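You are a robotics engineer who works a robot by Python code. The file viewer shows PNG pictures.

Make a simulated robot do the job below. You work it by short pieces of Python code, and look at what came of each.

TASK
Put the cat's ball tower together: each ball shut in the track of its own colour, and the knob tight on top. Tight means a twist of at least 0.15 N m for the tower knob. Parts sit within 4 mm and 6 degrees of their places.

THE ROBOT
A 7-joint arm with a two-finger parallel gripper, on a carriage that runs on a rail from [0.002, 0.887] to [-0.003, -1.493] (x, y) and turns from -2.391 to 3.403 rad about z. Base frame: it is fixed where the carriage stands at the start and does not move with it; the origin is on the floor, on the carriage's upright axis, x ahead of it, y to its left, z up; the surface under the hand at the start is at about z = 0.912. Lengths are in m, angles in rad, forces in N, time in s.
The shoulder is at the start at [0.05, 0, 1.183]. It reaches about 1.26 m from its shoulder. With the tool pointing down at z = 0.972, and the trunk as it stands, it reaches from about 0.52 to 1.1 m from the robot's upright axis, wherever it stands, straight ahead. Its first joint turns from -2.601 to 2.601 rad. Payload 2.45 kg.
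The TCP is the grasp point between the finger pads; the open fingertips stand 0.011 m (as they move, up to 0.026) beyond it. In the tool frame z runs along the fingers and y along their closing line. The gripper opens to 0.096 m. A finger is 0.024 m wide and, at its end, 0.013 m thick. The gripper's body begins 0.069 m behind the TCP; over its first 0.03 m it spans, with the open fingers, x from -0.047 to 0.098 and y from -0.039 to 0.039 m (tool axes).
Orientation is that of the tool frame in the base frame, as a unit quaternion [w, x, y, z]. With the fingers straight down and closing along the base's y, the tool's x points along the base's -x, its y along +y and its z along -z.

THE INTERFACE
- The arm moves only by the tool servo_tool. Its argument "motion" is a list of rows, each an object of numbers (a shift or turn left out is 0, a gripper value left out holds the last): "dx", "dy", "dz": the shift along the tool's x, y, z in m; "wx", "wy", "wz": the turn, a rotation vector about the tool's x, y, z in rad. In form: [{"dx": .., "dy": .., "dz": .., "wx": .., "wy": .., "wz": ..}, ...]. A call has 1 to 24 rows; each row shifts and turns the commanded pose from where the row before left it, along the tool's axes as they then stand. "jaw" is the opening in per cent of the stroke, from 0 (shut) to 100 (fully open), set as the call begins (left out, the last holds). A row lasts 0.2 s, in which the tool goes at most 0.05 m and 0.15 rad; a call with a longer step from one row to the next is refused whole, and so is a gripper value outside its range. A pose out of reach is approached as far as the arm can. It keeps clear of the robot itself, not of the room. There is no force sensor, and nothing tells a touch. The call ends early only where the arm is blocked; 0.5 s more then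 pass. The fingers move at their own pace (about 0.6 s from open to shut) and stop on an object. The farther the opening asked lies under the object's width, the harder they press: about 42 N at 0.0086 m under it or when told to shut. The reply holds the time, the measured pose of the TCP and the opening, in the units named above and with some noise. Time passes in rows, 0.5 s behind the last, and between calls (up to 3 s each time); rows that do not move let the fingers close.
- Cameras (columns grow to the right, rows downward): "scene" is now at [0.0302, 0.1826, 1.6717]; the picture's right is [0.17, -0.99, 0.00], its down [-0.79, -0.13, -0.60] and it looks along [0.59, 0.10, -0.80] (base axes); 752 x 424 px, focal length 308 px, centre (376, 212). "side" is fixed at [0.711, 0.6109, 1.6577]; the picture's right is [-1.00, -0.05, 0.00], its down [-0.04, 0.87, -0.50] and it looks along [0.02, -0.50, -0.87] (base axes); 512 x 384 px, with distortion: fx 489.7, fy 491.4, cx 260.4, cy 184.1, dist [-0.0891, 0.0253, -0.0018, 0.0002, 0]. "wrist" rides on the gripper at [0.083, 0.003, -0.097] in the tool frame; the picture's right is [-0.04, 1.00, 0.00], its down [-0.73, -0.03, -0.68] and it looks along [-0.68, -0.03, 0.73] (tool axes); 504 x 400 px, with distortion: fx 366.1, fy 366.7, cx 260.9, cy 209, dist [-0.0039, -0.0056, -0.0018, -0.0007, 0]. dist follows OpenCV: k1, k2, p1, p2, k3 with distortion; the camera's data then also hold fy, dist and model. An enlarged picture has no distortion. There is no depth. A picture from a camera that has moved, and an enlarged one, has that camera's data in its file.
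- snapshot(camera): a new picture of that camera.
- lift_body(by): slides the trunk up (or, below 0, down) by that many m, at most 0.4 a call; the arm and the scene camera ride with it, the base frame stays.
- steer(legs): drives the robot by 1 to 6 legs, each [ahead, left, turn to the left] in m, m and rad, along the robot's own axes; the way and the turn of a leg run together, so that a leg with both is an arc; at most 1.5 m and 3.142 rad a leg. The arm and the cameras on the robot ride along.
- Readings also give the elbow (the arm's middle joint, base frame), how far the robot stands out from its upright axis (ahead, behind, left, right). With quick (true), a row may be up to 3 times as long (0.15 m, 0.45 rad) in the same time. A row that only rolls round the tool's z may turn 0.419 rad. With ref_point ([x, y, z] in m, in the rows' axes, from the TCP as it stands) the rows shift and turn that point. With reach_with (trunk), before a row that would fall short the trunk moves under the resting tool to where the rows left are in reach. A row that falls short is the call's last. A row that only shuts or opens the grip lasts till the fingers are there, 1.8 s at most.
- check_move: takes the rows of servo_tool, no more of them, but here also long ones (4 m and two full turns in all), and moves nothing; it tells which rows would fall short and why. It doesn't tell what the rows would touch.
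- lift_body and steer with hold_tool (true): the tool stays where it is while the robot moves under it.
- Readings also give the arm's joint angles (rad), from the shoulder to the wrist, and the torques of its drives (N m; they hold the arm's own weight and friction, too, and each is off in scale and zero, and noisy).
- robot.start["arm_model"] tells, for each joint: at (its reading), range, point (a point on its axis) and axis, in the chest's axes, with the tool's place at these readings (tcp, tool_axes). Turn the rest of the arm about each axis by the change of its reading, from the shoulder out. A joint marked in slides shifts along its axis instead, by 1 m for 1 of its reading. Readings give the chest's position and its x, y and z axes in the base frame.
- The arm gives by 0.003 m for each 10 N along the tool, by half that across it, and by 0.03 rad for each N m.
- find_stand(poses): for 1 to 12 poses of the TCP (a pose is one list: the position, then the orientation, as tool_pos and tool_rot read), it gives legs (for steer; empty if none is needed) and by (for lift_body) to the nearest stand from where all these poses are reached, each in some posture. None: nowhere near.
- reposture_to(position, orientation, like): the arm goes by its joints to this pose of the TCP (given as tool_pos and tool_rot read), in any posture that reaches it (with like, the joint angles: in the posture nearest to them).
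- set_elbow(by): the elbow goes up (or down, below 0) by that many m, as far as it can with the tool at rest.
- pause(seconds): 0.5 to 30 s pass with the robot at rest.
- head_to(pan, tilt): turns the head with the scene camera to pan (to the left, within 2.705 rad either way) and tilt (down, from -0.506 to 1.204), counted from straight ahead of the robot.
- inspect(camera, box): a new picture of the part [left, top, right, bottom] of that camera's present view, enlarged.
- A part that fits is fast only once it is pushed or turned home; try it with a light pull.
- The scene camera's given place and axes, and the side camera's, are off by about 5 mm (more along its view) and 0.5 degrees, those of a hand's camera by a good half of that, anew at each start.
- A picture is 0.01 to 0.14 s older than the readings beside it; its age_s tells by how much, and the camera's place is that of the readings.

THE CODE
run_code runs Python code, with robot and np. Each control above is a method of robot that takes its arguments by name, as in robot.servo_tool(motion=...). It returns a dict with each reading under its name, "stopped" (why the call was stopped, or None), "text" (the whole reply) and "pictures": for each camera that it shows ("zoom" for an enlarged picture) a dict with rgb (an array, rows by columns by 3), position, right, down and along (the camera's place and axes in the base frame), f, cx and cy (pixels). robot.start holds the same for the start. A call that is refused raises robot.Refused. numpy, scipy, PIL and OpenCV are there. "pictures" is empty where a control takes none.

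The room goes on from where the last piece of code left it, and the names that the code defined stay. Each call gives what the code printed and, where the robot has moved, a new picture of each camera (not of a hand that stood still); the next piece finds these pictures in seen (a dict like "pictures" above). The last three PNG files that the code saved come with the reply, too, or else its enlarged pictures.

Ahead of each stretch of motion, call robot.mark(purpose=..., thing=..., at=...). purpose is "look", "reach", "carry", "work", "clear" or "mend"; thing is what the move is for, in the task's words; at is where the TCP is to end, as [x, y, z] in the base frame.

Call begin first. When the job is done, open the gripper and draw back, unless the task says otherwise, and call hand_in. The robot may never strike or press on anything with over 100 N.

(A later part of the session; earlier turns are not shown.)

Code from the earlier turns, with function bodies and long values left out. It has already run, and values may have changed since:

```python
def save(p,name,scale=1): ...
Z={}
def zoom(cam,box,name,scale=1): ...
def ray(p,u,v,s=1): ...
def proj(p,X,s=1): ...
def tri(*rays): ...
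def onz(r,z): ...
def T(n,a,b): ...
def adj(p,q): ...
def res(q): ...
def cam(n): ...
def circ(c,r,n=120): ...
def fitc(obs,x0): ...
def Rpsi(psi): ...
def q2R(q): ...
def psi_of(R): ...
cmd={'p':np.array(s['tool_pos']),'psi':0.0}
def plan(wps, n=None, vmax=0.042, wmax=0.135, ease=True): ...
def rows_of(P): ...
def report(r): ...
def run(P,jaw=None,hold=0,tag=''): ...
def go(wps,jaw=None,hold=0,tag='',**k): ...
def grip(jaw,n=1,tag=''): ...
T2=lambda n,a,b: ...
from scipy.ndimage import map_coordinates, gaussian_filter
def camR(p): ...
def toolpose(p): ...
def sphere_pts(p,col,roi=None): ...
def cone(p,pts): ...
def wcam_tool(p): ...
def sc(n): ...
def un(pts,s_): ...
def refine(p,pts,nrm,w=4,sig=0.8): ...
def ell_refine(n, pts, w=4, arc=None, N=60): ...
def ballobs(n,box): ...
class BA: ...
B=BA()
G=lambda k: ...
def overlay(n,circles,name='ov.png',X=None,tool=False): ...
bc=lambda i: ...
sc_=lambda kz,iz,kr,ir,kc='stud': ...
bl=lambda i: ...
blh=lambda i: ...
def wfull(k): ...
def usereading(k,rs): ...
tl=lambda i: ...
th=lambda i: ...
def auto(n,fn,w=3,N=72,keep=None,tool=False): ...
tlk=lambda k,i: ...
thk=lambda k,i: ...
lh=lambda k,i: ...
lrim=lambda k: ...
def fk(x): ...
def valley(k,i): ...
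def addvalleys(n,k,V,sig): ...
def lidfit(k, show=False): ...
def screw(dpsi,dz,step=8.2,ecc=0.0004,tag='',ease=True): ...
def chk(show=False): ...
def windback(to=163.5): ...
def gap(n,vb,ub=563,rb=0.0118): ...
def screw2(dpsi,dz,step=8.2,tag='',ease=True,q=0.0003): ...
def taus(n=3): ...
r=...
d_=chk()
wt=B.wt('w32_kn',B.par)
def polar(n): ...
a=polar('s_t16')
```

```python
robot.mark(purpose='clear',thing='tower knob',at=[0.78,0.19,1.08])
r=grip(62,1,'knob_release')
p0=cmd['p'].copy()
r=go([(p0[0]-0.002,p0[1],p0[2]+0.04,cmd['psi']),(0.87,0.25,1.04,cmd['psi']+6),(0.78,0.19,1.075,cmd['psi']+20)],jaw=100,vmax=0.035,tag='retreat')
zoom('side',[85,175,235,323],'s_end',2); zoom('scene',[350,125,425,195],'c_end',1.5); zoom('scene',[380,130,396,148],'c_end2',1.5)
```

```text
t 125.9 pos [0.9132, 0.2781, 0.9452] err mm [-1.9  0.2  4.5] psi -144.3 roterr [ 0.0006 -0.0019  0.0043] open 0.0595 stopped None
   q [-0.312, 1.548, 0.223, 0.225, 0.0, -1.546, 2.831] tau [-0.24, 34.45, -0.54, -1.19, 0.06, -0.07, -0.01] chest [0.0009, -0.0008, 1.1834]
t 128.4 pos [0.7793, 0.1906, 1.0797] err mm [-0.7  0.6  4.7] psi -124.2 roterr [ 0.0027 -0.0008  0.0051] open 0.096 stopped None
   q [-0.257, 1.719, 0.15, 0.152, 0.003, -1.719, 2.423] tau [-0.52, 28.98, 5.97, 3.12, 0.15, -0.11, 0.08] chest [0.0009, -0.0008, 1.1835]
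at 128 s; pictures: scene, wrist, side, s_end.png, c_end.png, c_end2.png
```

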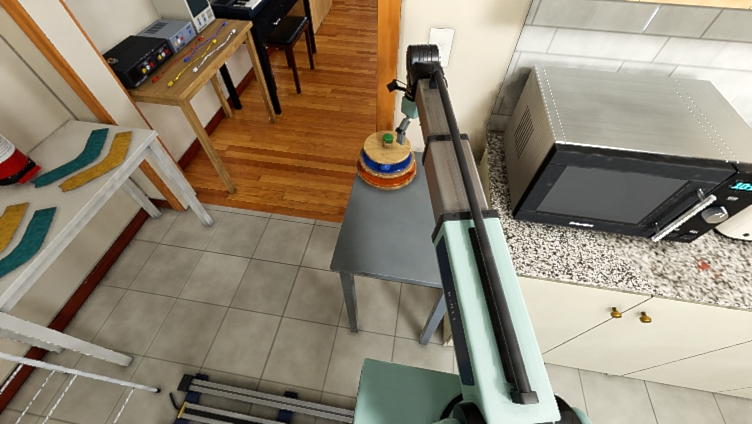

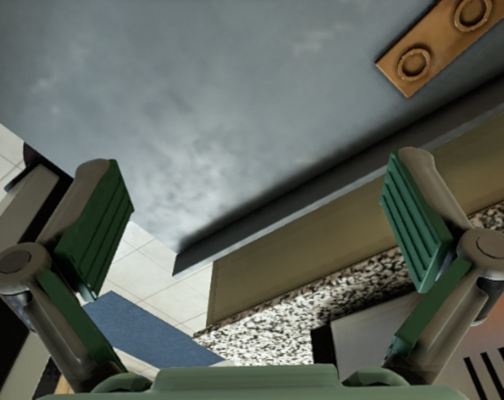

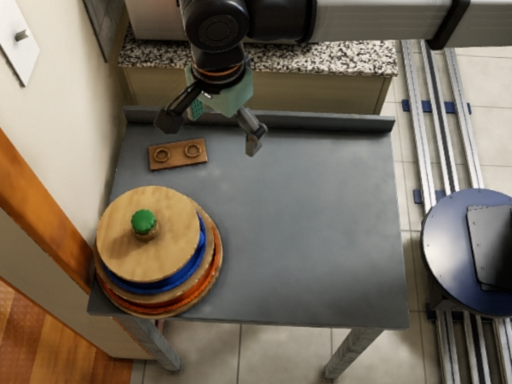

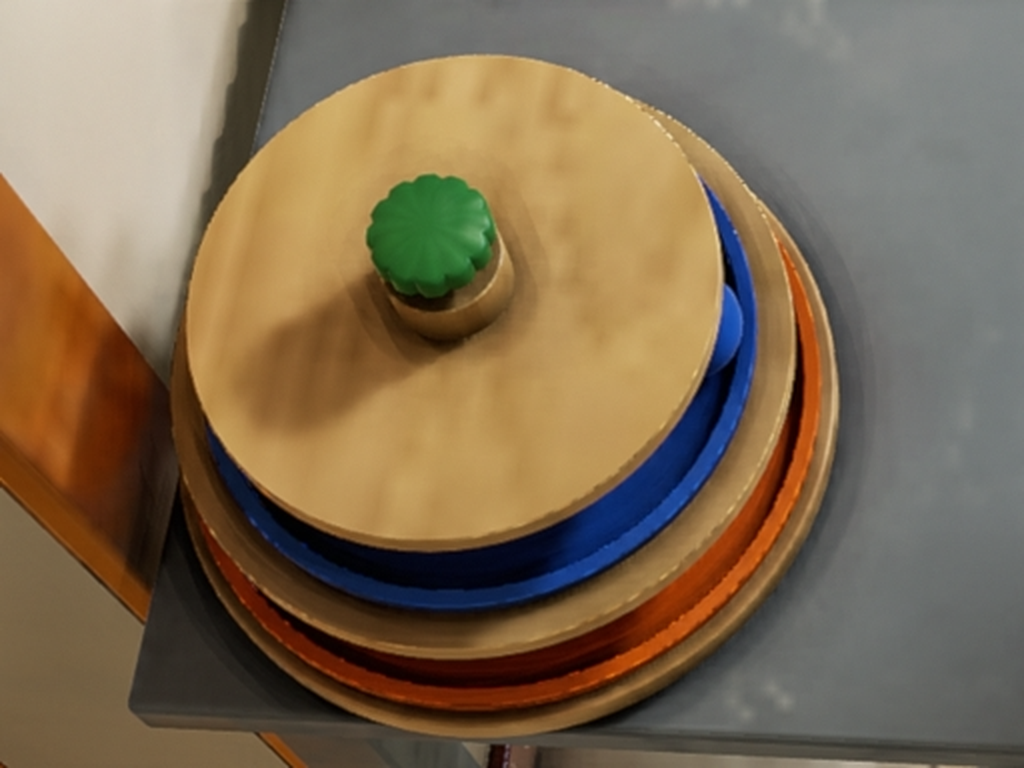

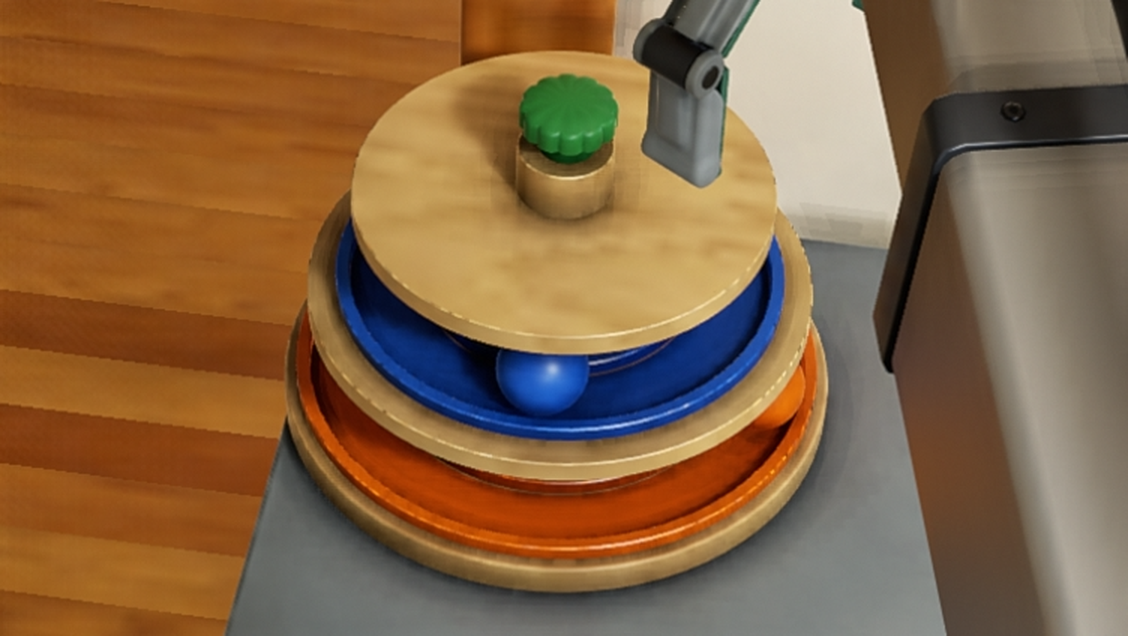

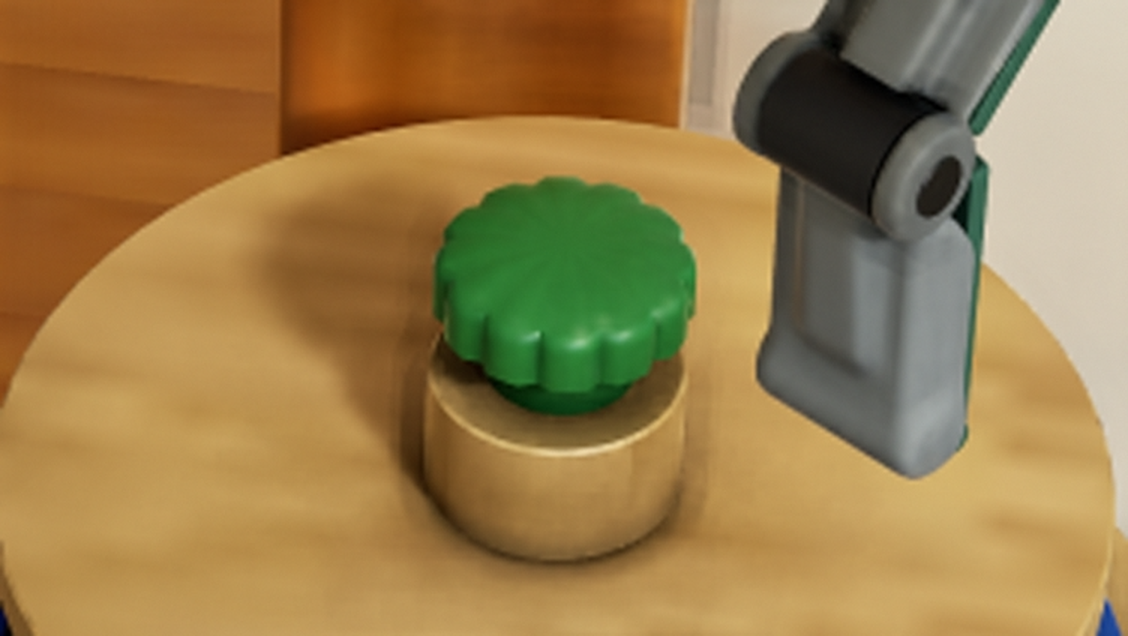

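Request:
hand_in()

```text
Handed in.
```

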